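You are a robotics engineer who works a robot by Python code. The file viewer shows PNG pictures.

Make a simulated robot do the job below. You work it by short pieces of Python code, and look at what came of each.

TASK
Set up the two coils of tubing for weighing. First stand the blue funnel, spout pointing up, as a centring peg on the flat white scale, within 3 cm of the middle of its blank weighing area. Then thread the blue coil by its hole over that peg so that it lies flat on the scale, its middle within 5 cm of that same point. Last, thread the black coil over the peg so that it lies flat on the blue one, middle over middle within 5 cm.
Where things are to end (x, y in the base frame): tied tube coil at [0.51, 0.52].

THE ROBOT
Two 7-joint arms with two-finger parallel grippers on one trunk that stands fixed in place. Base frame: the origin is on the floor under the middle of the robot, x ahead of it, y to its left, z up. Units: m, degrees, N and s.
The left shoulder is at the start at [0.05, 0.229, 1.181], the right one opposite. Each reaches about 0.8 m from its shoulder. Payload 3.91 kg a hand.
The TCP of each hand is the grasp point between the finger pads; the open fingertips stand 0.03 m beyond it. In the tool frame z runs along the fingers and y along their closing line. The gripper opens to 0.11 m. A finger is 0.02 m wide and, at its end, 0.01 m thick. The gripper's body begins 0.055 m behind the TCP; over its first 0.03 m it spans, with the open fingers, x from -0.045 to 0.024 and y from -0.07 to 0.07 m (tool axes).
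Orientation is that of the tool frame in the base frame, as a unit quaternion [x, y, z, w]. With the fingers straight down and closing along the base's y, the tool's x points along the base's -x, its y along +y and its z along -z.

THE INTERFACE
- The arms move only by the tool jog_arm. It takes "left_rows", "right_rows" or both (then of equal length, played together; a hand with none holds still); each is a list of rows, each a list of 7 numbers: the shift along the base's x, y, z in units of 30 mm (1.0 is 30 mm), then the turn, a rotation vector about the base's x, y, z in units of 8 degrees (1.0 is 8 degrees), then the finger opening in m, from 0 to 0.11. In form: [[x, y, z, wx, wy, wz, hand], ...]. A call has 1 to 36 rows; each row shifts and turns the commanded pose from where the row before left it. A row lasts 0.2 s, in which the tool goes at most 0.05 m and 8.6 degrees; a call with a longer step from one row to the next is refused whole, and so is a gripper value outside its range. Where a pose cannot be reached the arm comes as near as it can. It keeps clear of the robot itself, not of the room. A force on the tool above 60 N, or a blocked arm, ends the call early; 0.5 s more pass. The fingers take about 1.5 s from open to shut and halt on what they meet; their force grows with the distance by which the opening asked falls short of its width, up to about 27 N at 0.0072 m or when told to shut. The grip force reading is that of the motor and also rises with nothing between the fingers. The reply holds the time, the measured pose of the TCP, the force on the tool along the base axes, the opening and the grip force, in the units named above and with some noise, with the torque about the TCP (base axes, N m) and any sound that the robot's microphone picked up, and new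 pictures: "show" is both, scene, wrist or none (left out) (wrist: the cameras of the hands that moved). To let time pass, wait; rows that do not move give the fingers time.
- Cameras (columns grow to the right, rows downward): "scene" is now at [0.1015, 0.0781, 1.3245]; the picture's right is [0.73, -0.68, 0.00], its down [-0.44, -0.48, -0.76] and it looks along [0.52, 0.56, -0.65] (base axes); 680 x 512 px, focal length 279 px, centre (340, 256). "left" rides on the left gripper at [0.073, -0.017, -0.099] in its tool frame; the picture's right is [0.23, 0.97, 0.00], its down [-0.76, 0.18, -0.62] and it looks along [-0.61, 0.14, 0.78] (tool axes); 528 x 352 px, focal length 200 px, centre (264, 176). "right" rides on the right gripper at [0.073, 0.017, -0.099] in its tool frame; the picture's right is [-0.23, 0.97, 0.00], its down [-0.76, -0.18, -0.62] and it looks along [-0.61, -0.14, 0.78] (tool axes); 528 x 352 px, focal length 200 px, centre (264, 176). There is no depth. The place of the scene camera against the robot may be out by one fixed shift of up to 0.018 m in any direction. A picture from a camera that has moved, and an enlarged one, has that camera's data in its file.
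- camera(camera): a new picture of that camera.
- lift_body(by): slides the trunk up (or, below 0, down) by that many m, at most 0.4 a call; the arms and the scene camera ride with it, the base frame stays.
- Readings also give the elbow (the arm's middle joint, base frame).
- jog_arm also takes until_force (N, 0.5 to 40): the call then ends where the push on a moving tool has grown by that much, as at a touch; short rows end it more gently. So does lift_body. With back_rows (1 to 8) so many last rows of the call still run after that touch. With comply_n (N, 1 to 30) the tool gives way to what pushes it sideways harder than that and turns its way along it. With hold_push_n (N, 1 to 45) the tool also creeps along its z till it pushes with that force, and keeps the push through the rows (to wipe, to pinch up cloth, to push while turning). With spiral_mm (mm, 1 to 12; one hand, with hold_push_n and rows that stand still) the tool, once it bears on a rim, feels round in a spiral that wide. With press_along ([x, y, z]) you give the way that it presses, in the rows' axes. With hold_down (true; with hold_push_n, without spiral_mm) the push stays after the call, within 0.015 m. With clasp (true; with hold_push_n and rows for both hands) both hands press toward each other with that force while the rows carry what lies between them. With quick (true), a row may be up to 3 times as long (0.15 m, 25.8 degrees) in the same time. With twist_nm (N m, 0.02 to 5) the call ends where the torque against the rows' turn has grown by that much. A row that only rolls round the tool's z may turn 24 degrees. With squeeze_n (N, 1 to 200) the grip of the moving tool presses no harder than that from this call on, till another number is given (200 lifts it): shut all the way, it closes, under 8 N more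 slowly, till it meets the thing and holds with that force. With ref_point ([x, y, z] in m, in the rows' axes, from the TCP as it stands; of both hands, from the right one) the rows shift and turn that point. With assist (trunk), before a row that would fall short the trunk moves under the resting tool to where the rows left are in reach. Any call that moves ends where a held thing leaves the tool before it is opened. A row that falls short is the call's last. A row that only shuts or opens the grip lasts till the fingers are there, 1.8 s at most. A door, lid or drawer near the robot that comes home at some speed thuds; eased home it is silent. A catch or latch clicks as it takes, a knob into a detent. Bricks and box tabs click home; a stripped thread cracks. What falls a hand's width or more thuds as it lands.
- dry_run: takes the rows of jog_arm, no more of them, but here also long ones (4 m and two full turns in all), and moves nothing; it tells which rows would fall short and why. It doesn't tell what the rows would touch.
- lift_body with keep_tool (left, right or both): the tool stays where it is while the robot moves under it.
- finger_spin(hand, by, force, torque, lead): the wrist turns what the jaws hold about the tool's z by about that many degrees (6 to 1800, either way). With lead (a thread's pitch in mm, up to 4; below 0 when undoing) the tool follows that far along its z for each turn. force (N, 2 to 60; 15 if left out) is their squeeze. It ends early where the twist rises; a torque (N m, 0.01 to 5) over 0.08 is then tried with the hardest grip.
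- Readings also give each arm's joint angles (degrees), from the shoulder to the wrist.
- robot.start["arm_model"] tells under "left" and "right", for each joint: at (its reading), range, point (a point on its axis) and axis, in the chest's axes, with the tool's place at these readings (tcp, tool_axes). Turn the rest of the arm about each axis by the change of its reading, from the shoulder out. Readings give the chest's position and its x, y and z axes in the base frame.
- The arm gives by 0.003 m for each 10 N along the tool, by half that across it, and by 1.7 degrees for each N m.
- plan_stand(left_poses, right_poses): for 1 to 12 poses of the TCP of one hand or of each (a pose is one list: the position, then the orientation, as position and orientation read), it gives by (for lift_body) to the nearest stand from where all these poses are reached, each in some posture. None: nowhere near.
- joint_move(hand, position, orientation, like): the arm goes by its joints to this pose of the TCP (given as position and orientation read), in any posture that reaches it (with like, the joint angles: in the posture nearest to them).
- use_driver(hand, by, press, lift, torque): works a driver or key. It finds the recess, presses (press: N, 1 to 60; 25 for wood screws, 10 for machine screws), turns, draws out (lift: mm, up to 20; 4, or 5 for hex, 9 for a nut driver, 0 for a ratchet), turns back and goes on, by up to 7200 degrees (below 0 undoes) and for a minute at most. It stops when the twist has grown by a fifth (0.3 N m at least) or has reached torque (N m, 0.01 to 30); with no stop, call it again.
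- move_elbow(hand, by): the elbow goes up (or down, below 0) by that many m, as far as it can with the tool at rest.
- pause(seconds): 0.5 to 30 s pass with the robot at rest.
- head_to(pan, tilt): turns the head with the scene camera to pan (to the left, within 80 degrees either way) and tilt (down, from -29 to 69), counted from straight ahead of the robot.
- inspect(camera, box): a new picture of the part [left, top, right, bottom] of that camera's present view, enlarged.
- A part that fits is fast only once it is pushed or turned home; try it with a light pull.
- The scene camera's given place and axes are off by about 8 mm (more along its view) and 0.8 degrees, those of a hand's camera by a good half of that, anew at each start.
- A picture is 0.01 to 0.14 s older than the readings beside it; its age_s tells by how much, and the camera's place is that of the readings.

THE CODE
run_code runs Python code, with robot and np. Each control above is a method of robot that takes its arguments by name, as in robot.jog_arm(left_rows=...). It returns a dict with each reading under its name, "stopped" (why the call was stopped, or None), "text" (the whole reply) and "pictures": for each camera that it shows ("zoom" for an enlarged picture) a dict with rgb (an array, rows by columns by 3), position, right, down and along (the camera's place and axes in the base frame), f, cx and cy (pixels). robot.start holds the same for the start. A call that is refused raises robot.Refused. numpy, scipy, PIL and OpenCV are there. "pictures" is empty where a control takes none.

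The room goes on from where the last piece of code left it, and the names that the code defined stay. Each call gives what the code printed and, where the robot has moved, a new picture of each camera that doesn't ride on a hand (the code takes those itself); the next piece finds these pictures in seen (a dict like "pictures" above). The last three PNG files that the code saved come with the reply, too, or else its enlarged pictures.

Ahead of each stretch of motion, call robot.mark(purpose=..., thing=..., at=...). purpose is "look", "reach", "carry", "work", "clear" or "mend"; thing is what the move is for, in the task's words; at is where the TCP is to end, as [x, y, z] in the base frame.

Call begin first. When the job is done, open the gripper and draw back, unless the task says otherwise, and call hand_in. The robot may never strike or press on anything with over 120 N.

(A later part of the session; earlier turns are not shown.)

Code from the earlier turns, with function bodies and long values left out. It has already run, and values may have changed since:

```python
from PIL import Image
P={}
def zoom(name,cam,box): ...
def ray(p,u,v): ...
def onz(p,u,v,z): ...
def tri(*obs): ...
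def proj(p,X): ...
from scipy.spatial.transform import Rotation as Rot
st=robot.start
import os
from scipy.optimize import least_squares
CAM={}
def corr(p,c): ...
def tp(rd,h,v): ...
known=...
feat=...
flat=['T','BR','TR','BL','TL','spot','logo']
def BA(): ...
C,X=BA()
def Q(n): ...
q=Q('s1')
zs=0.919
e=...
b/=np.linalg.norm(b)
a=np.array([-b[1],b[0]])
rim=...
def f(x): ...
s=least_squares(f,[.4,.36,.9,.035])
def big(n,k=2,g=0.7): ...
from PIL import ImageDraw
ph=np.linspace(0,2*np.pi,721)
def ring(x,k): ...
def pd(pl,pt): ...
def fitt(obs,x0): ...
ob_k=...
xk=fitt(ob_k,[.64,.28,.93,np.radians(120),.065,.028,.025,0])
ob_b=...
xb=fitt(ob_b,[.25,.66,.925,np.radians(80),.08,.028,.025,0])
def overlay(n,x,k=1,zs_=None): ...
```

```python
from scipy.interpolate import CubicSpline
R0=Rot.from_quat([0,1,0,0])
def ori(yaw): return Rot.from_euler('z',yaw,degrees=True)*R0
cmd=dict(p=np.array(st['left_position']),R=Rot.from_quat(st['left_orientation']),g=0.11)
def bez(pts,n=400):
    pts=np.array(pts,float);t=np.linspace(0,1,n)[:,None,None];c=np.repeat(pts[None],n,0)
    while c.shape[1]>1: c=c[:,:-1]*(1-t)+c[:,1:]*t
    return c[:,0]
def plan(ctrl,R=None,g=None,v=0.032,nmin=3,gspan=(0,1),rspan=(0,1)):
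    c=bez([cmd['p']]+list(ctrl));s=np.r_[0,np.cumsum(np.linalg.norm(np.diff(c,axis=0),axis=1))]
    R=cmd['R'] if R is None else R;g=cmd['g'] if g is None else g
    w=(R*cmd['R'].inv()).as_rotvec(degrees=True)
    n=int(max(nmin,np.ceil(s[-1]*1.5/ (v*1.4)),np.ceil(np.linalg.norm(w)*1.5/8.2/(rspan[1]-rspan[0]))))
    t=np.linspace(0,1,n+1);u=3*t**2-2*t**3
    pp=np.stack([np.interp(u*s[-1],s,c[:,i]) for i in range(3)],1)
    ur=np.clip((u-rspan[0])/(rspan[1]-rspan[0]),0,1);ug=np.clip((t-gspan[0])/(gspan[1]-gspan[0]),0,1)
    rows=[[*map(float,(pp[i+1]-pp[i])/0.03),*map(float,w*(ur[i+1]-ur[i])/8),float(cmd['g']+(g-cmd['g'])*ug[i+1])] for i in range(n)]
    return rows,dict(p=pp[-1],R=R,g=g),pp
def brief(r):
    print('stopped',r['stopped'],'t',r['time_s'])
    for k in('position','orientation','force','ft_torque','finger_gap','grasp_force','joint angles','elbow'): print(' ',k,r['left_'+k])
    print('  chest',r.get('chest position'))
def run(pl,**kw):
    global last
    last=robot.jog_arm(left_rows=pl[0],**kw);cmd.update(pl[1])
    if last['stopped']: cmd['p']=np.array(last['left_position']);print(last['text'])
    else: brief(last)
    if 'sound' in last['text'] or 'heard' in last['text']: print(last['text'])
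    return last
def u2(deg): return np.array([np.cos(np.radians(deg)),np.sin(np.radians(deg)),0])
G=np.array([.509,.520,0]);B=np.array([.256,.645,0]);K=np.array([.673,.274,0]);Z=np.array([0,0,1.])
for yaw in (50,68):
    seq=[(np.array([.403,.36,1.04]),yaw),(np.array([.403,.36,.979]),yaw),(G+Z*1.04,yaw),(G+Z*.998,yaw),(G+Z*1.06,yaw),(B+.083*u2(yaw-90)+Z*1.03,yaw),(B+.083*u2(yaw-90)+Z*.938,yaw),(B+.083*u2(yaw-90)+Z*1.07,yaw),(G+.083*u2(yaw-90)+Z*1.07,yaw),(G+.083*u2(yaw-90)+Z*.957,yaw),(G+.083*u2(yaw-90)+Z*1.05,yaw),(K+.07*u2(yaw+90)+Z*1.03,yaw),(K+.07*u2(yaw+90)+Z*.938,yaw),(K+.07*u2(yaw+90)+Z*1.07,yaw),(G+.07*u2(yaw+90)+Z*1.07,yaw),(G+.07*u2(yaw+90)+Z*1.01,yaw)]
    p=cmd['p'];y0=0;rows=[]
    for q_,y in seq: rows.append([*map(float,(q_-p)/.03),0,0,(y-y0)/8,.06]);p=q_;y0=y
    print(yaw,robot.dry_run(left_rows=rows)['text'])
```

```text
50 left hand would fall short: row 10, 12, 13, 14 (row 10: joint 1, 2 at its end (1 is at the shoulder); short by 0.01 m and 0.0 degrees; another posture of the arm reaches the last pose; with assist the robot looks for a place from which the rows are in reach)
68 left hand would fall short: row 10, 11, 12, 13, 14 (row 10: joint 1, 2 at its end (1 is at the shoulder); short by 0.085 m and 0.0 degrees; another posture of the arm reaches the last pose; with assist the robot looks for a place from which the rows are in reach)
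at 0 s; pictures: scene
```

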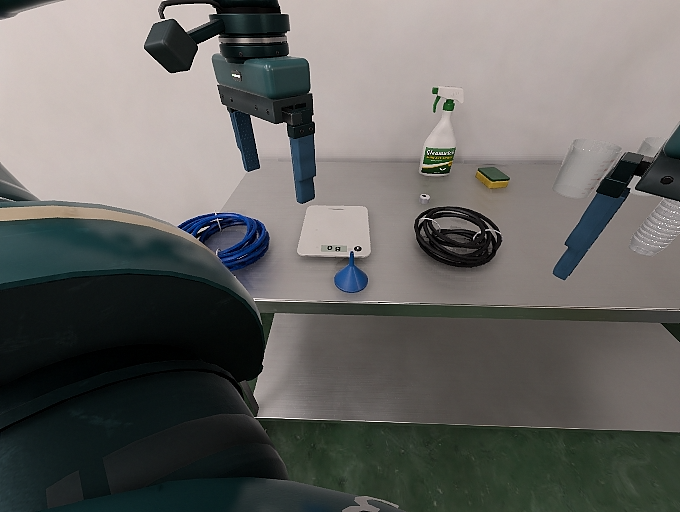

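```python
M=st['arm_model']['left'];qa=np.array(M['at']);lo,hi=np.array(M['range']).T
def fk(q,chest=np.array([0,0,1.1801])):
    Rr=np.eye(3);t=np.zeros(3);pts=[]
    for i in range(7):
        p=np.array(M['point'][i]);pts.append(Rr@p+t+chest)
        ax=np.array(M['axis'][i]);Ri=Rot.from_rotvec(ax/np.linalg.norm(ax)*np.radians(q[i]-qa[i])).as_matrix()
        t=Rr@(p-Ri@p)+t;Rr=Rr@Ri
    return Rr@np.array(M['tcp'])+t+chest,Rot.from_matrix(Rr@np.array(M['tool_axes']).T),np.array(pts)
def ik(p,R,q0,ez=None):
    def f(q):
        t,Rr,pts=fk(q)
        r=list((t-p)*1000)+list((Rr*R.inv()).as_rotvec()*300)+list((q-q0)*0.003)
        if ez is not None: r.append((pts[3,2]-ez)*100)
        return r
    s=least_squares(f,np.clip(q0,lo+.1,hi-.1),bounds=(lo,hi));return s.x,np.linalg.norm(s.fun[:6])
np.set_printoptions(precision=3,suppress=True,linewidth=170)
for q_,y in [seq[i] for i in (0,3,5,6,7,9,11,12,15)]:
    print(q_)
    for ez in(1.14,1.2,1.26):
        for q0 in (np.array([90,50,-90,90,90,-90,90.]),np.array([-40,120,60,90,110,-90,90.])):
            q,e=ik(q_,ori(y),q0,ez);print('   ',ez,q.round(0),round(e,1),fk(q)[2][3])
```

```text
[0.403 0.36  1.04 ]
    1.14 [  64.   70.  -50.  111.   87. -108.  105.] 0.0 [0.162 0.516 1.14 ]
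    1.14 [-66. 106.  71. 111.  98. -92. 104.] 0.4 [0.149 0.521 1.217]
    1.2 [102.  74. -95. 111.  96. -95. 105.] 0.0 [0.151 0.522 1.2  ]
    1.2 [-66. 106.  71. 111.  98. -92. 104.] 0.1 [0.149 0.521 1.217]
    1.26 [ 136.   69. -136.  111.  104.  -83.  103.] 0.0 [0.146 0.513 1.26 ]
    1.26 [-44. 111.  44. 111. 104. -83. 103.] 0.0 [0.146 0.513 1.26 ]
[0.509 0.52  0.998]
    1.14 [  73.   60.  -58.   62.   75. -100.   66.] 0.0 [0.214 0.49  1.14 ]
    1.14 [-66. 121.  50.  62. 110. -79.  65.] 0.5 [0.214 0.486 1.239]
    1.2 [  99.   62. -103.   62.   96.  -87.   67.] 0.0 [0.21  0.495 1.2  ]
    1.2 [-66. 121.  49.  62. 110. -79.  65.] 0.2 [0.214 0.486 1.239]
    1.26 [ 120.   55. -144.   62.  119.  -74.   63.] 0.0 [0.22  0.476 1.26 ]
    1.26 [-60. 125.  36.  62. 119. -74.  63.] 0.0 [0.22  0.476 1.26 ]
[0.333 0.614 1.03 ]
    1.14 [ 161.   99. -144.   84.   79. -106.   56.] 0.0 [0.053 0.537 1.14 ]
    1.14 [ -19.   81.   36.   84.   79. -106.   56.] 0.0 [0.053 0.537 1.14 ]
    1.2 [ 56.  96. -53.  84.  93. -94.  57.] 0.0 [0.042 0.539 1.2  ]
    1.2 [-66.  85.  76.  84.  87. -99.  57.] 0.1 [0.046 0.54  1.173]
    1.26 [ 15. 106. -26.  84. 107. -81.  55.] 0.0 [0.047 0.529 1.26 ]
    1.26 [-66.  85.  76.  84.  87. -99.  57.] 0.4 [0.046 0.54  1.173]
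[0.333 0.614 0.938]
    1.14 [ 145.   99. -146.   84.   83.  -88.   57.] 0.0 [0.043 0.537 1.14 ]
    1.14 [-35.  81.  34.  84.  83. -88.  57.] 0.0 [0.043 0.537 1.14 ]
    1.2 [ 37.  96. -52.  84.  96. -76.  57.] 0.0 [0.051 0.539 1.2  ]
    1.2 [-66.  85.  59.  84.  89. -83.  57.] 0.2 [0.044 0.539 1.166]
    1.26 [ -6. 107. -25.  84. 113. -62.  53.] 0.0 [0.077 0.528 1.26 ]
    1.26 [-66.  85.  59.  84.  89. -83.  57.] 0.5 [0.045 0.539 1.166]
[0.333 0.614 1.07 ]
    1.14 [ 170.   97. -147.   83.   80. -112.   56.] 0.3 [0.062 0.538 1.152]
    1.14 [   0.   81.   26.   83.   77. -114.   56.] 0.0 [0.068 0.537 1.14 ]
    1.2 [  54.   95.  -42.   83.   92. -101.   57.] 0.0 [0.048 0.539 1.2  ]
    1.2 [ -66.   87.   82.   83.   87. -106.   57.] 0.1 [0.053 0.54  1.179]
    1.26 [ 17. 106. -21.  83. 105. -89.  55.] 0.0 [0.044 0.529 1.26 ]
    1.26 [ -66.   87.   82.   83.   87. -106.   57.] 0.4 [0.054 0.54  1.179]
[0.586 0.489 0.957]
    1.14 [ 79.  41. -64.  33.  70. -93.  58.] 0.0 [0.294 0.417 1.14 ]
    1.14 [-66. 147.   9.  49. 156. -62.  52.] 22.8 [0.297 0.395 1.269]
    1.2 [  97.   39. -128.   33.  121.  -78.   56.] 0.0 [0.3   0.412 1.2  ]
    1.2 [-66. 147.   9.  49. 156. -62.  52.] 22.8 [0.297 0.395 1.269]
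    1.26 [ 102.   36. -147.   34.  139.  -74.   53.] 0.8 [0.306 0.402 1.216]
    1.26 [-66. 147.   9.  49. 156. -62.  52.] 22.8 [0.297 0.395 1.269]
[0.608 0.3   1.03 ]
    1.14 [  79.   29.  -55.   53.   64. -107.   85.] 0.0 [0.326 0.366 1.14 ]
    1.14 [-66. 147.  50.  62. 121. -76.  87.] 20.1 [0.3   0.385 1.277]
    1.2 [ 94.  33. -90.  53.  92. -94.  88.] 0.0 [0.319 0.382 1.2  ]
    1.2 [-66. 147.  50.  62. 121. -76.  87.] 20.1 [0.3   0.385 1.277]
    1.26 [ 109.   29. -126.   53.  119.  -80.   84.] 0.0 [0.317 0.366 1.26 ]
    1.26 [-66. 147.  50.  62. 121. -76.  87.] 20.1 [0.3   0.385 1.277]
[0.608 0.3   0.938]
    1.14 [ 81.  33. -81.  52.  82. -88.  87.] 0.0 [0.318 0.38  1.14 ]
    1.14 [-66. 147.  36.  71. 126. -58.  87.] 44.7 [0.3   0.388 1.274]
    1.2 [  96.   31. -117.   52.  109.  -75.   86.] 0.0 [0.325 0.372 1.2  ]
    1.2 [-66. 147.  36.  71. 126. -58.  87.] 44.7 [0.3   0.388 1.274]
    1.26 [ 106.   23. -147.   53.  137.  -64.   79.] 0.2 [0.334 0.338 1.245]
    1.26 [-66. 147.  36.  71. 126. -58.  87.] 44.7 [0.3   0.388 1.274]
[0.444 0.546 1.01 ]
    1.14 [  61.   72.  -47.   76.   78. -102.   67.] 0.0 [0.151 0.52  1.14 ]
    1.14 [-66. 105.  62.  76.  97. -87.  67.] 0.4 [0.144 0.523 1.212]
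    1.2 [ 105.   76. -106.   76.   94.  -90.   68.] 0.0 [0.144 0.524 1.2  ]
    1.2 [-66. 105.  62.  76.  97. -87.  67.] 0.1 [0.144 0.523 1.212]
    1.26 [ 133.   69. -147.   76.  108.  -79.   66.] 0.1 [0.15  0.515 1.251]
    1.26 [-44. 113.  28.  76. 111. -77.  65.] 0.0 [0.151 0.512 1.26 ]
at 0 s; pictures: none, as the robot has not moved
```

```python
F=np.array([.4032,.3602,0])
for zt in(1.04,1.06):
  for ez in(1.16,1.18,1.2,1.22):
    q1,e=ik(F+Z*zt,ori(68),np.array([90,60,-90,110,90,-90,100.]),ez);print(zt,ez,q1.round(1),e)
    for t in np.linspace(0,1,7)[1:-1]:
        p,R,pts=fk(qa+(q1-qa)*t);print('   ',p,'tilt',round(np.degrees(np.arccos(-R.as_matrix()[2,2])),1),pts[3])
```

```text
1.04 1.16 [  74.7   72.7  -62.7  110.6   90.2 -103.5  104.9] 0.00011064665752674136
    [0.281 0.395 1.167] tilt 4.1 [0.005 0.519 1.284]
    [0.298 0.409 1.136] tilt 6.9 [0.019 0.532 1.243]
    [0.32  0.411 1.105] tilt 8.2 [0.044 0.538 1.208]
    [0.346 0.401 1.077] tilt 7.6 [0.077 0.538 1.181]
    [0.374 0.383 1.054] tilt 5.0 [0.116 0.532 1.165]
1.04 1.18 [ 87.7  74.  -78.  110.6  92.9 -99.4 104.8] 5.027522528099813e-05
    [0.279 0.396 1.165] tilt 5.2 [0.001 0.518 1.282]
    [0.296 0.409 1.133] tilt 8.8 [0.014 0.532 1.24 ]
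    [0.319 0.408 1.1  ] tilt 10.5 [0.039 0.538 1.206]
    [0.346 0.396 1.072] tilt 9.8 [0.074 0.539 1.183]
    [0.375 0.378 1.052] tilt 6.4 [0.114 0.533 1.174]
1.04 1.2 [102.   74.2 -94.6 110.6  95.5 -95.4 104.5] 4.944169001560512e-05
    [0.278 0.397 1.163] tilt 6.4 [-0.003  0.519  1.279]
    [0.296 0.408 1.128] tilt 11.1 [0.009 0.532 1.236]
    [0.32  0.403 1.094] tilt 13.3 [0.036 0.539 1.202]
    [0.348 0.388 1.067] tilt 12.4 [0.073 0.539 1.184]
    [0.376 0.37  1.048] tilt 8.0 [0.114 0.533 1.183]
1.04 1.22 [ 115.7   73.4 -110.6  110.6   98.1  -91.4  104. ] 0.0001647173181394866
    [0.278 0.397 1.16 ] tilt 7.8 [-0.006  0.519  1.276]
    [0.296 0.405 1.123] tilt 13.6 [0.007 0.533 1.23 ]
    [0.322 0.395 1.088] tilt 16.3 [0.037 0.539 1.197]
    [0.351 0.376 1.061] tilt 15.1 [0.077 0.539 1.184]
    [0.379 0.36  1.045] tilt 9.6 [0.117 0.532 1.192]
1.06 1.16 [  74.8   71.5  -58.8  109.9   91.2 -107.4  105.2] 0.00011441946613855754
    [0.28  0.395 1.169] tilt 4.1 [0.006 0.519 1.283]
    [0.296 0.409 1.142] tilt 6.8 [0.021 0.532 1.242]
    [0.318 0.411 1.114] tilt 8.1 [0.046 0.539 1.206]
    [0.345 0.401 1.089] tilt 7.6 [0.081 0.538 1.18 ]
    [0.374 0.383 1.07 ] tilt 5.0 [0.121 0.531 1.164]
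1.06 1.18 [  87.    73.2  -73.3  109.9   93.9 -103.2  105.1] 6.400605273053085e-05
    [0.279 0.396 1.168] tilt 5.0 [0.002 0.519 1.282]
    [0.295 0.409 1.138] tilt 8.6 [0.015 0.532 1.24 ]
    [0.317 0.409 1.109] tilt 10.3 [0.041 0.538 1.206]
    [0.345 0.397 1.085] tilt 9.7 [0.076 0.539 1.183]
    [0.374 0.379 1.068] tilt 6.3 [0.117 0.532 1.174]
1.06 1.2 [100.8  73.8 -89.5 109.9  96.6 -99.2 104.7] 3.77924058962679e-05
    [0.278 0.397 1.166] tilt 6.2 [-0.002  0.519  1.279]
    [0.294 0.408 1.134] tilt 10.8 [0.01  0.532 1.236]
    [0.318 0.404 1.104] tilt 13.0 [0.037 0.539 1.203]
    [0.346 0.39  1.079] tilt 12.1 [0.075 0.539 1.184]
    [0.375 0.372 1.064] tilt 7.8 [0.116 0.533 1.183]
1.06 1.22 [ 114.6   73.2 -105.6  109.9   99.2  -95.1  104.1] 0.0001350950126583547
    [0.277 0.397 1.163] tilt 7.6 [-0.006  0.519  1.276]
    [0.294 0.406 1.129] tilt 13.2 [0.007 0.533 1.23 ]
    [0.32  0.397 1.097] tilt 15.9 [0.037 0.539 1.198]
    [0.35  0.379 1.074] tilt 14.8 [0.077 0.538 1.185]
    [0.378 0.363 1.061] tilt 9.4 [0.118 0.532 1.192]
at 0 s; pictures: none, as the robot has not moved
```

```python
np.set_printoptions(precision=4,suppress=True,linewidth=170)
q1,e=ik(F+Z*1.065,ori(68),np.array([90,60,-90,110,90,-90,100.]),1.18)
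robot.mark(purpose='reach',thing='blue funnel',at=[.403,.360,.98])
last=robot.joint_move(hand='left',position=[float(v) for v in F+Z*1.065],orientation=[float(v) for v in ori(68).as_quat()],like=[float(v) for v in q1])
print(last['text'])
cmd.update(p=F+Z*1.065,R=ori(68))
def shot(name,cam):
    r=robot.camera(camera=cam);P[name]=r['pictures'][cam];CAM[name]={'s':0,'l':1,'r':2}[cam[0]];return P[name]
def zm(name,cam,box):
    zoom(name,cam,[int(round(v)) for v in box]);CAM[name]={'s':0,'l':1,'r':2}[cam[0]]
shot('l4','left');big('l4',2,.9).save('a.png')
for k in X: print(k,proj(Q('l4'),X[k])*2)
```

```text
time_s: 2.7
left_position: [0.4035, 0.3601, 1.0651]
left_orientation: [-0.559, 0.829, 0.0, 0.001]
left_force: [1.0, 0.7, -0.3]
left_ft_torque: [0.0, 0.0, 0.02]
left_finger_gap: 0.11
left_grasp_force: 0.1
left_joint angles: [83.2, 72.6, -68.3, 109.8, 93.3, -104.9, 105.1]
left_elbow: [0.1598, 0.5174, 1.1759]
right_position: [0.3516, 0.0081, 1.1899]
right_orientation: [0.001, 1.0, 0.0, 0.0]
right_force: [0.4, -0.7, -0.1]
right_ft_torque: [0.02, -0.01, -0.02]
right_finger_gap: 0.11
right_grasp_force: 0.0
right_joint angles: [125.9, 14.5, -93.1, 97.6, -54.8, 91.5, -97.3]
right_elbow: [0.2983, -0.2853, 1.3598]
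trunk travel left (down, up): [-0.401, 0.102]
chest position: [0.0, 0.001, 1.1816]
chest axes: [[1.0, 0.0, 0.0], [0.0, 1.0, -0.0001], [0.0, 0.0001, 1.0]]
head pan, tilt: [47.3, 40.4]
tip [529.4043 237.5389]
T [438.8331 287.4519]
BR [480.4464 293.0191]
TR [462.6511 316.7892]
BL [549.2855 334.3693]
TL [530.6795 354.8067]
spot [505.2718 409.0108]
logo [403.7111 449.9373]
cap [ 68.6208 385.7959]
at 3 s; pictures: scene, a.png
```

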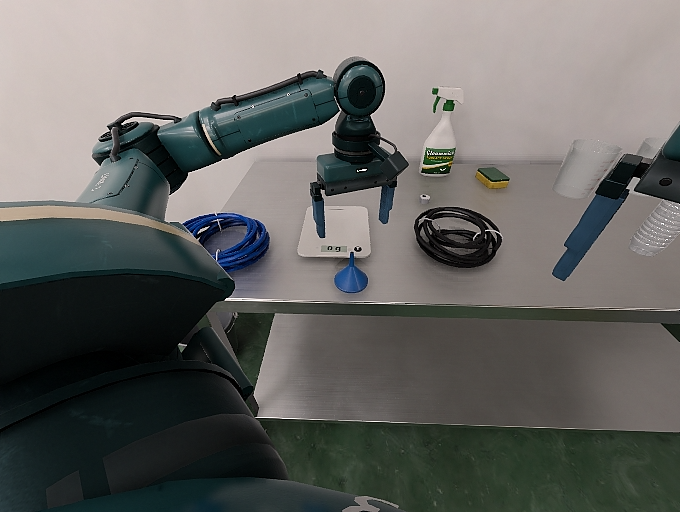

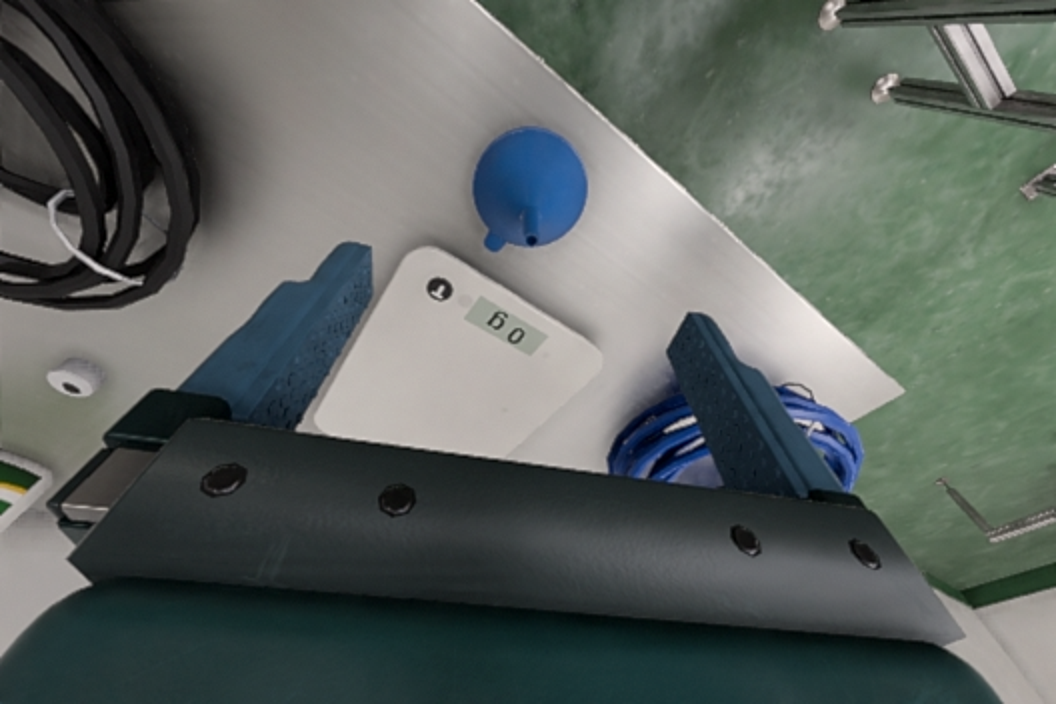

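```python
for k,uv in dict(tip=(531.5,240),T=(439.5,289.5),cap=(71,387),TL=(531,355),BL=(548,336),BR=(481,296),TR=(464,318)).items(): feat[k].append(('l4',uv[0]/2,uv[1]/2))
C,X=BA()
def dry(seq,y0,g=.06):
    p=cmd['p'];rows=[]
    for q_,y in seq: rows.append([*map(float,(q_-p)/.03),0,0,(y-y0)/8,g]);p=q_;y0=y
    return robot.dry_run(left_rows=rows)['text']
print(dry(seq,68))
zm('l5','left',[0,0,240,160]);big('l5',2,.55).save('a.png');os.remove('l5.png')
```

```text
cost 10.11869961691884 113 max 1.805604675604331
[[ 0.0047  0.0051 -0.0022]
 [-0.0007 -0.0036  0.0072]
 [-0.     -0.     -0.001 ]] [[ 0.021   0.1576  0.5366]
 [ 0.2707  0.0784  0.322 ]
 [-0.0331 -0.0075  0.3692]]
tip [0.4028 0.361  0.9765] [0.0007 0.0008 0.0014]
T [0.4723 0.4093 0.9184] [0.001  0.0012 0.002 ]
BR [0.4456 0.4182 0.9184] [0.0009 0.0012 0.002 ]
TR [0.4625 0.4348 0.9185] [0.0009 0.0013 0.002 ]
BL [0.4038 0.4602 0.9184] [0.0009 0.0013 0.002 ]
TL [0.4202 0.4769 0.9184] [0.0009 0.0014 0.002 ]
spot [0.451  0.5323 0.9185] [0.0012 0.0017 0.002 ]
logo [0.5563 0.5712 0.9184] [0.0016 0.002  0.002 ]
cap [0.7985 0.4497 0.9165] [0.0059 0.004  0.0044]
every row is in reach
l5 (352, 528, 3) 2.20 times; it has an f, cx and cy of its own
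at 3 s; pictures: scene, a.png
```

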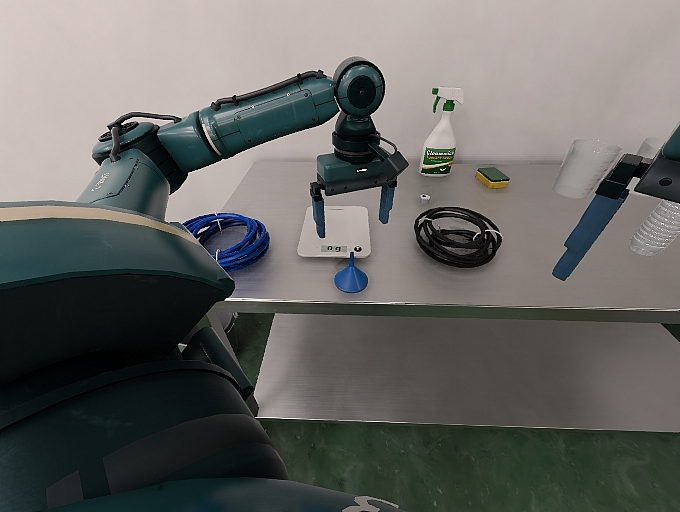

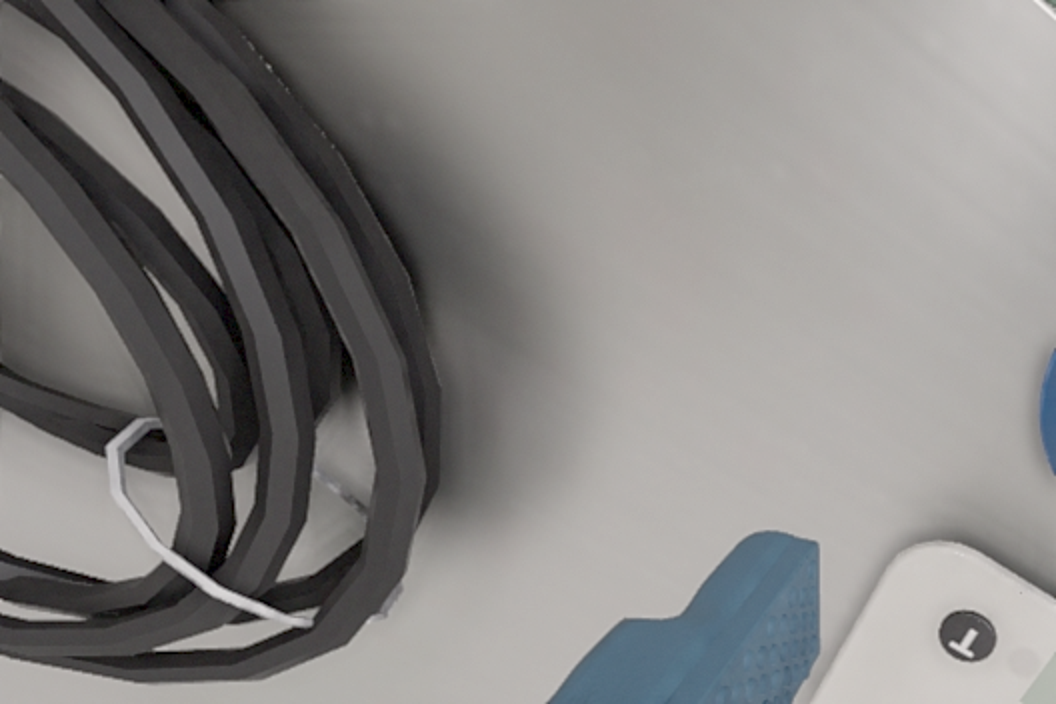

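```python
F=np.array([.4028,.3608,0])
robot.mark(purpose='reach',thing='blue funnel',at=[.403,.361,.978])
run(plan([F+Z*.978],g=.035,nmin=6))
def grip(g,**kw):
    return run(([[0,0,0,0,0,0,float(g)]],dict(g=g)),**kw)
grip(0,squeeze_n=12)
zm('t1','scene',[290,200,420,305]);shot('l6','left');big('l6',1,.9).save('a.png')
```

```text
stopped None t 4.2
  position [0.4018, 0.3604, 0.9771]
  orientation [-0.559, 0.829, 0.001, 0.0]
  force [-1.0, 0.3, -0.3]
  ft_torque [0.01, 0.01, 0.0]
  finger_gap 0.0348
  grasp_force 0.0
  joint angles [72.7, 74.3, -72.7, 111.4, 86.0, -92.5, 104.2]
  elbow [0.15, 0.5222, 1.1569]
  chest [0.0, 0.001, 1.1816]
stopped None t 6.2
  position [0.402, 0.3602, 0.9771]
  orientation [-0.559, 0.829, 0.001, 0.0]
  force [-0.1, -0.6, 0.5]
  ft_torque [0.06, 0.0, -0.01]
  finger_gap 0.0
  grasp_force 7.5
  joint angles [72.7, 74.2, -72.7, 111.4, 85.9, -92.5, 104.3]
  elbow [0.15, 0.5222, 1.1569]
  chest [0.0, 0.001, 1.1816]
t1 (512, 680, 3) 4.88 times; it has an f, cx and cy of its own
at 6 s; pictures: scene, t1.png, a.png
```

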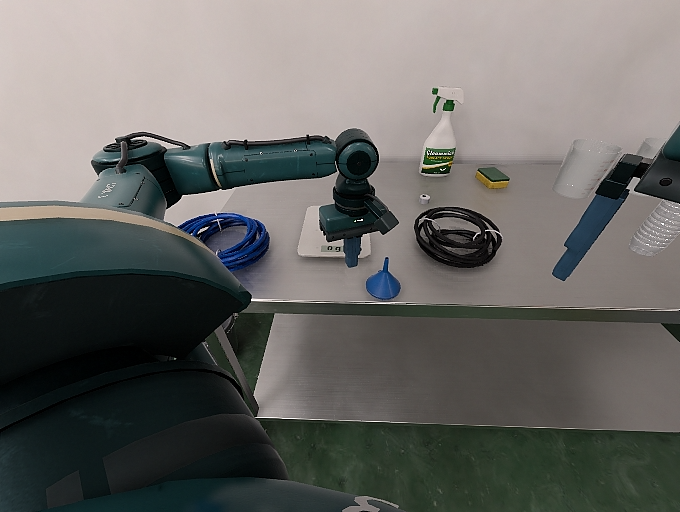

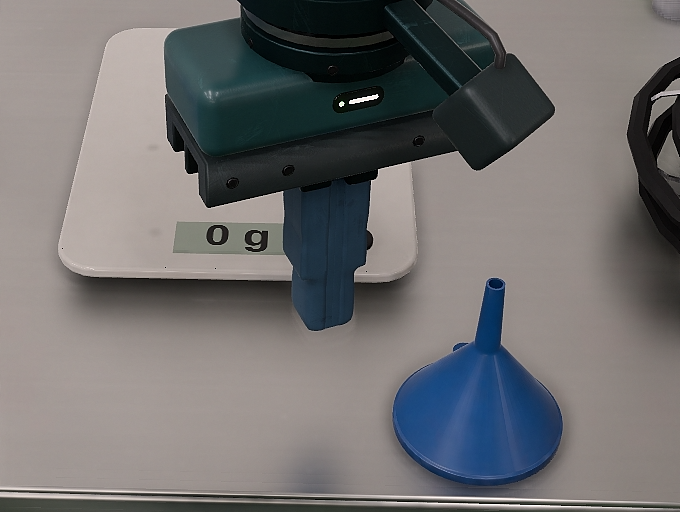

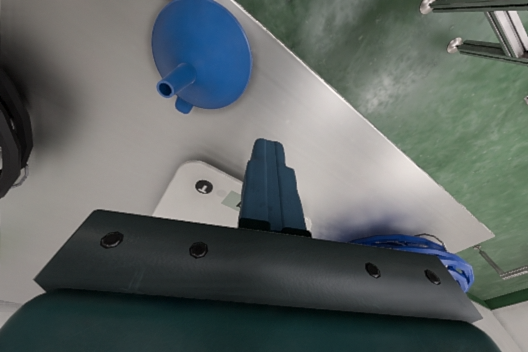

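```python
print(last['text'])
zm('l7','left',[110,0,290,120]);zm('t2','scene',[335,235,420,305]);shot('l8','left')
big('l7',2,.7).save('a.png');big('t2',2,.7).save('b.png');os.remove('l7.png');os.remove('t2.png')
big('s1',2,.7).crop((560,540,1060,960)).resize((1000,840),Image.BICUBIC).save('c.png')
```

```text
time_s: 6.2
left_position: [0.402, 0.3602, 0.9771]
left_orientation: [-0.559, 0.829, 0.001, 0.0]
left_force: [-0.1, -0.6, 0.5]
left_mean force: [-0.11, 0.03, 0.0]
left_ft_torque: [0.06, 0.0, -0.01]
left_finger_gap: 0.0
left_grasp_force: 7.5
left_joint angles: [72.7, 74.2, -72.7, 111.4, 85.9, -92.5, 104.3]
left_elbow: [0.15, 0.5222, 1.1569]
right_position: [0.3516, 0.0081, 1.1899]
right_orientation: [0.001, 1.0, 0.0, 0.0]
right_force: [-0.3, 0.0, -0.5]
right_mean force: [-0.13, -0.04, 0.05]
right_ft_torque: [-0.01, 0.0, -0.02]
right_finger_gap: 0.11
right_grasp_force: 0.1
right_joint angles: [125.9, 14.5, -93.1, 97.6, -54.8, 91.5, -97.3]
right_elbow: [0.2983, -0.2853, 1.3598]
left joints allow a turn about the tool's z of: [270.0, -60.0]
trunk travel left (down, up): [-0.401, 0.102]
chest position: [0.0, 0.001, 1.1816]
chest axes: [[1.0, 0.0, 0.0], [0.0, 1.0, 0.0], [0.0, 0.0, 1.0]]
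head pan, tilt: [47.3, 40.4]
l7 (352, 528, 3) 2.93 times; it has an f, cx and cy of its own
t2 (512, 680, 3) 7.31 times; it has an f, cx and cy of its own
at 6 s; pictures: a.png, b.png, c.png
```

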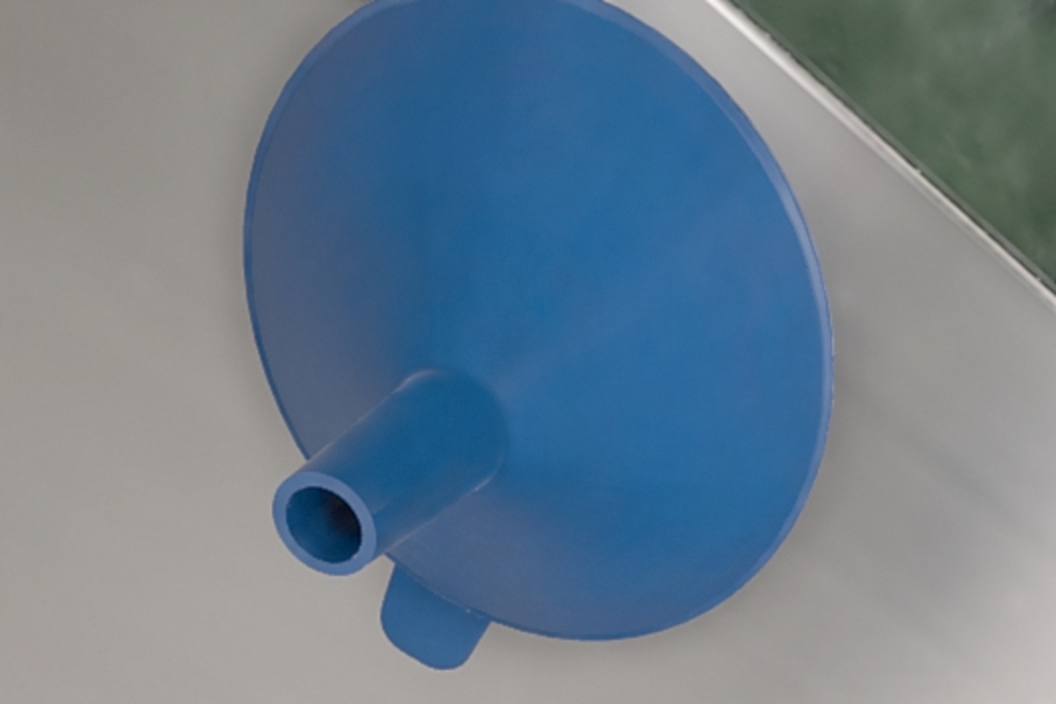

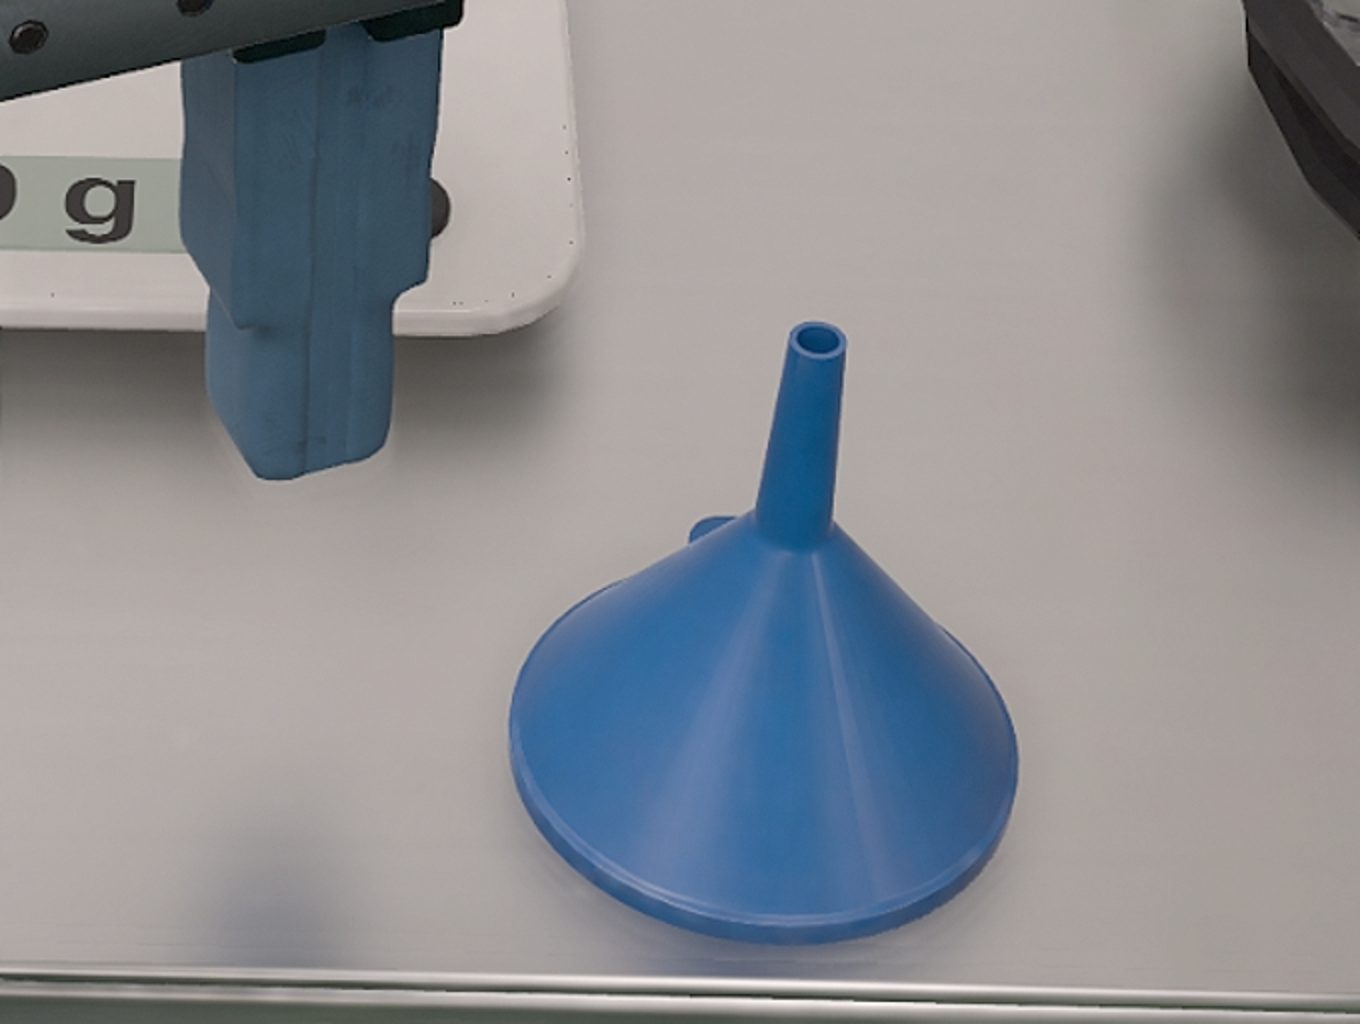

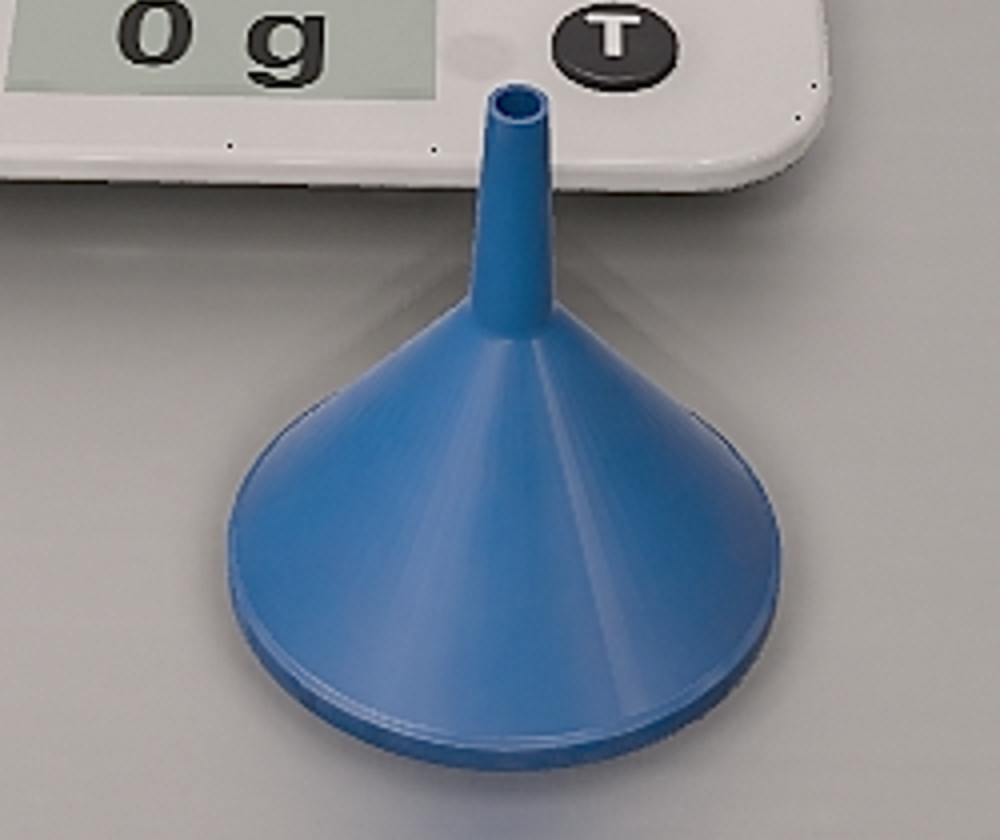

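```python
tip2,e=tri((Q('l7'),324/2,524/2),(Q('t2'),818/2,340/2));print(tip2,e,tip2[:2]@a,tip2[:2]@b,'moved',tip2-X['tip'])
neck2,e=tri((Q('l7'),452/2,430/2),(Q('t2'),795/2,525/2));print(neck2,e)
q=Q('t2');d=(tip2-q['position'])@q['along'];print('tip dia',58/2*d/q['f'],'neck dia',78/2*((neck2-q['position'])@q['along'])/q['f'])
q=Q('l7');d=(tip2-q['position'])@q['along'];print('tip dia',100/2*d/q['f'])
print('tab',onz(Q('l7'),425/2,640/2,.902)-tip2,onz(Q('l4'),493/2,244/2,.902)-X['tip'])
# closed fingertip check
for v in([.01,0,.03],[.01,.01,.03],[.01,-.01,.03],[-.01,.01,.03]): print(v,proj(Q('t2'),tp(last,'left',v))*2)
```

```text
[0.4406 0.3059 0.9737] [0.0011, 0.0011] 0.5286637071456317 0.09064262273806344 moved [ 0.0378 -0.0551 -0.0027]
[0.4403 0.3057 0.9411] [0.0013, 0.0013]
tip dia 0.007563496459670071 neck dia 0.010570005492295436
tip dia 0.0076988044049466665
tab [ 0.0278  0.0315 -0.0717] [ 0.0295  0.0298 -0.0745]
[0.01, 0, 0.03] [330.0201 473.4153]
[0.01, 0.01, 0.03] [261.7964 491.8074]
[0.01, -0.01, 0.03] [397.5741 455.2038]
[-0.01, 0.01, 0.03] [206.236  399.8132]
at 6 s; pictures: none, as the robot has not moved
```

```python
F=np.array([.4404,.3058,0])
robot.mark(purpose='mend',thing='blue funnel',at=[.440,.306,.978])
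p0=cmd['p'].copy()
pl=plan([p0+Z*.05,(p0*[1,1,0]+F)/2+Z*1.045,F+Z*1.05,F+Z*1.03,F+Z*.978],g=.04,nmin=9,gspan=(0,.45))
print(pl[2])
run(pl)
zm('l9','left',[174,50,354,170]);zm('t3','scene',[335,225,435,305])
print(proj(Q('l9'),tip2),proj(Q('t3'),tip2))
```

```text
[[0.4028 0.3608 0.978 ]
 [0.4029 0.3607 0.9832]
 [0.4041 0.359  0.997 ]
 [0.4086 0.3523 1.0156]
 [0.4183 0.3382 1.0321]
 [0.4319 0.3182 1.0363]
 [0.4392 0.3075 1.0174]
 [0.4403 0.3059 0.9972]
 [0.4404 0.3058 0.9832]
 [0.4404 0.3058 0.978 ]]
stopped None t 8.3
  position [0.4396, 0.3051, 0.9787]
  orientation [-0.559, 0.829, 0.0, 0.0]
  force [0.1, 0.1, -0.6]
  ft_torque [-0.01, -0.01, -0.01]
  finger_gap 0.0399
  grasp_force 0.1
  joint angles [76.5, 62.3, -75.2, 106.2, 84.8, -94.5, 110.8]
  elbow [0.207, 0.4961, 1.1463]
  chest [0.0007, -0.0008, 1.1798]
l9 (352, 528, 3) 2.93 times; it has an f, cx and cy of its own
t3 (512, 680, 3) 6.40 times; it has an f, cx and cy of its own
[269.2986 359.7695] [349.4641 207.976 ]
at 8 s; pictures: scene, l9.png, t3.png
```

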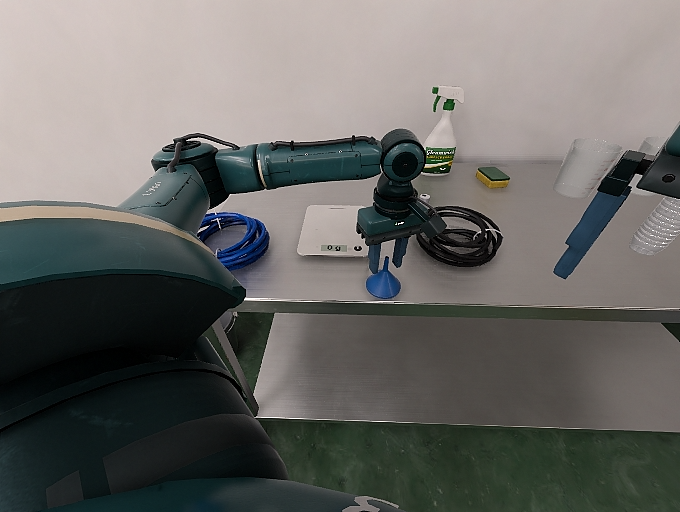

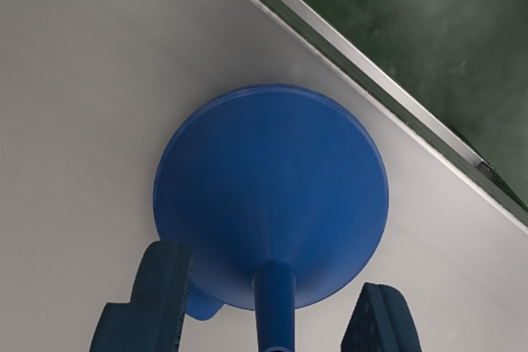

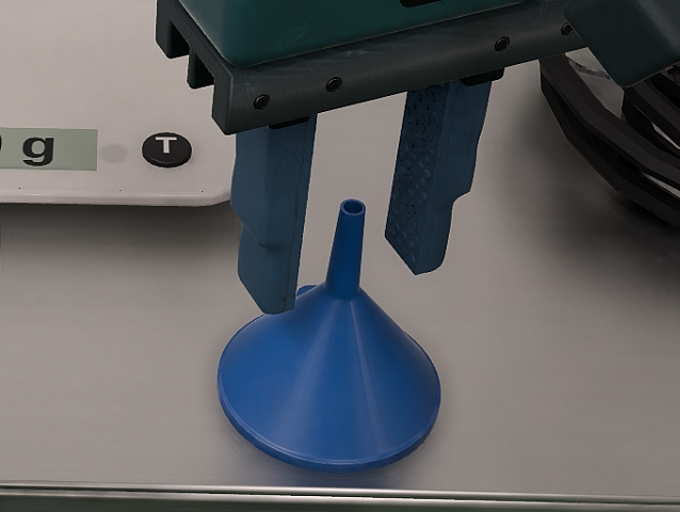

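```python
grip(0,squeeze_n=6)
zm('l9','left',[174,70,354,190]);zm('t3','scene',[335,225,435,305])
```

```text
stopped None t 10.7
  position [0.4395, 0.3052, 0.9786]
  orientation [-0.559, 0.829, 0.001, 0.001]
  force [0.1, -0.2, 0.9]
  ft_torque [0.0, 0.0, -0.02]
  finger_gap 0.0107
  grasp_force 4.0
  joint angles [76.5, 62.3, -75.2, 106.2, 84.7, -94.5, 110.8]
  elbow [0.2096, 0.4965, 1.1458]
  chest [0.0007, -0.0008, 1.1798]
l9 (352, 528, 3) 2.93 times; it has an f, cx and cy of its own
t3 (512, 680, 3) 6.40 times; it has an f, cx and cy of its own
at 11 s; pictures: scene, l9.png, t3.png
```

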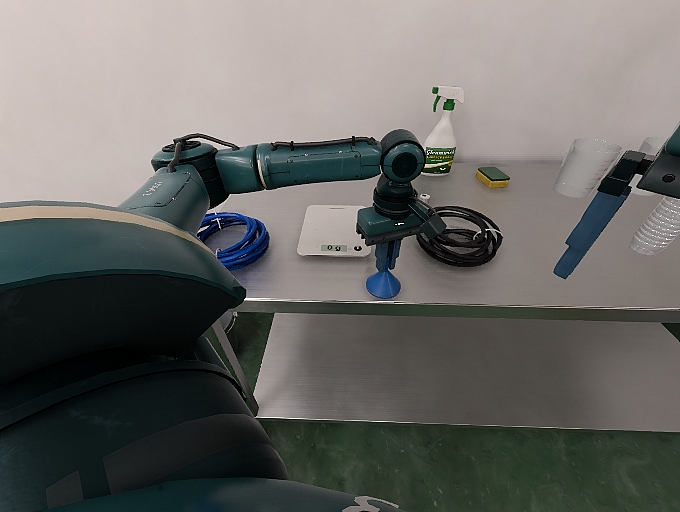

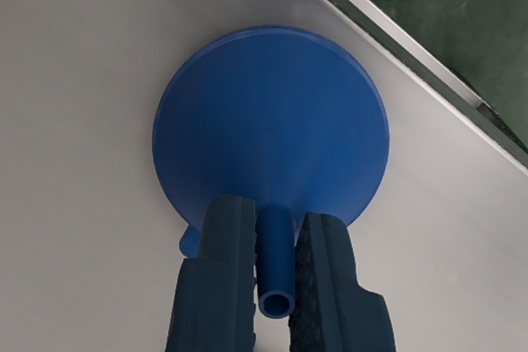

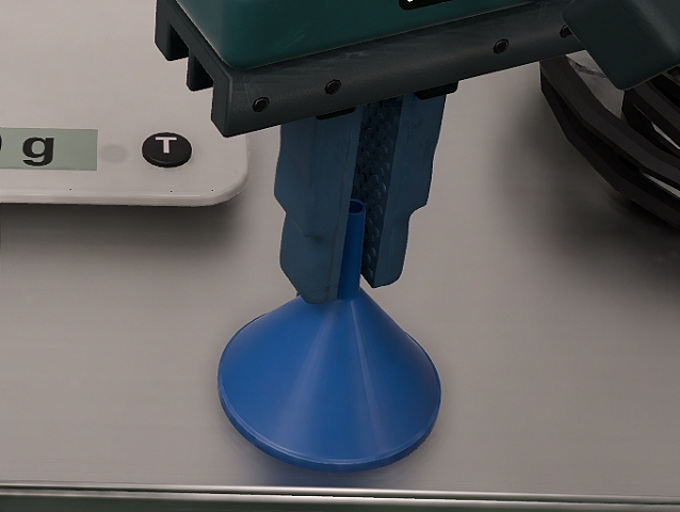

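```python
robot.mark(purpose='carry',thing='blue funnel',at=[.509,.520,.997])
p0=cmd['p'].copy()
pl=plan([p0+Z*.06,p0+Z*.075,G+Z*1.065,G+Z*1.008],nmin=10)
print(pl[2])
run(pl)
zm('l9','left',[114,20,414,220]);zm('t3','scene',[275,175,395,270])
```

```text
[[0.4404 0.3058 0.978 ]
 [0.4404 0.3058 0.9859]
 [0.4411 0.308  1.0071]
 [0.4469 0.3262 1.031 ]
 [0.458  0.3607 1.0428]
 [0.4706 0.4001 1.0469]
 [0.4833 0.4397 1.0459]
 [0.4948 0.4757 1.0404]
 [0.5038 0.5039 1.0301]
 [0.5085 0.5184 1.0156]
 [0.509  0.52   1.008 ]]
stopped None t 13.1
  position [0.5087, 0.5186, 1.0089]
  orientation [-0.559, 0.829, 0.0, 0.0]
  force [-0.1, -0.7, -0.3]
  ft_torque [0.0, 0.01, -0.02]
  finger_gap 0.0107
  grasp_force 4.1
  joint angles [81.8, 62.0, -72.7, 62.1, 81.8, -97.2, 66.9]
  elbow [0.2141, 0.4915, 1.1681]
  chest [0.0002, 0.0006, 1.1829]
l9 (352, 528, 3) 1.76 times; it has an f, cx and cy of its own
t3 (512, 680, 3) 5.39 times; it has an f, cx and cy of its own
at 13 s; pictures: scene, l9.png, t3.png
```

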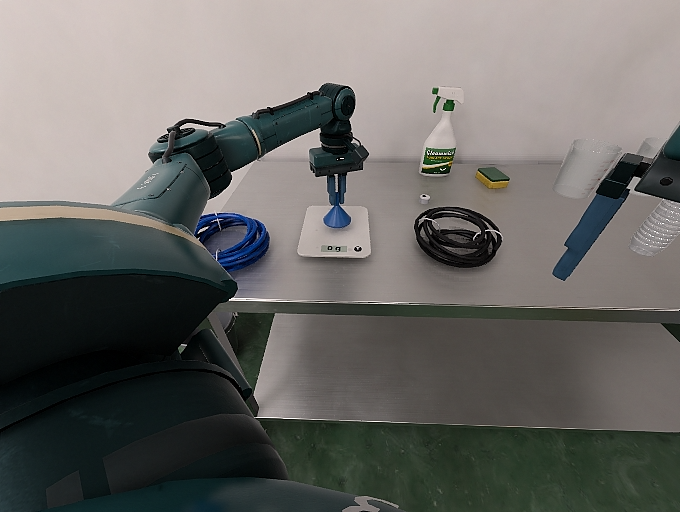

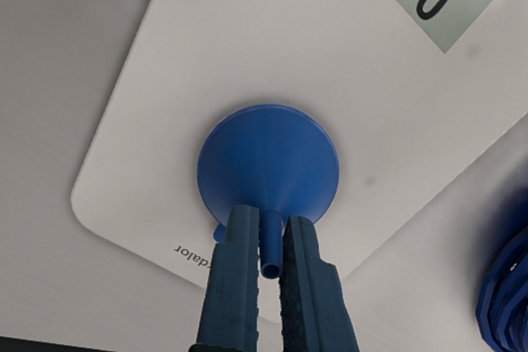

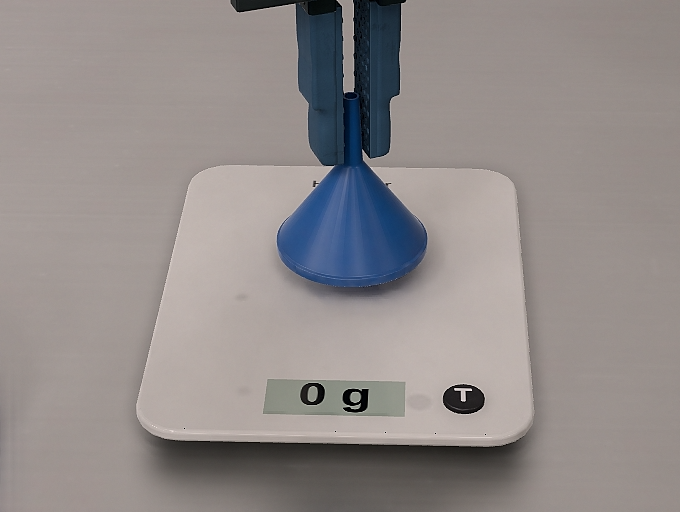

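```python
run(plan([G+Z*.9955],nmin=4),until_force=2.5)
zm('l9','left',[114,20,414,220]);zm('t3','scene',[275,175,395,270])
```

```text
stopped None t 14.2
  position [0.5092, 0.5186, 0.9948]
  orientation [-0.559, 0.829, 0.001, 0.001]
  force [0.2, 0.2, 0.5]
  ft_torque [-0.02, -0.01, 0.0]
  finger_gap 0.0107
  grasp_force 3.5
  joint angles [80.3, 62.1, -72.7, 62.1, 81.8, -95.6, 66.9]
  elbow [0.2115, 0.4944, 1.1588]
  chest [0.0002, 0.0006, 1.1829]
l9 (352, 528, 3) 1.76 times; it has an f, cx and cy of its own
t3 (512, 680, 3) 5.39 times; it has an f, cx and cy of its own
at 14 s; pictures: scene, l9.png, t3.png
```

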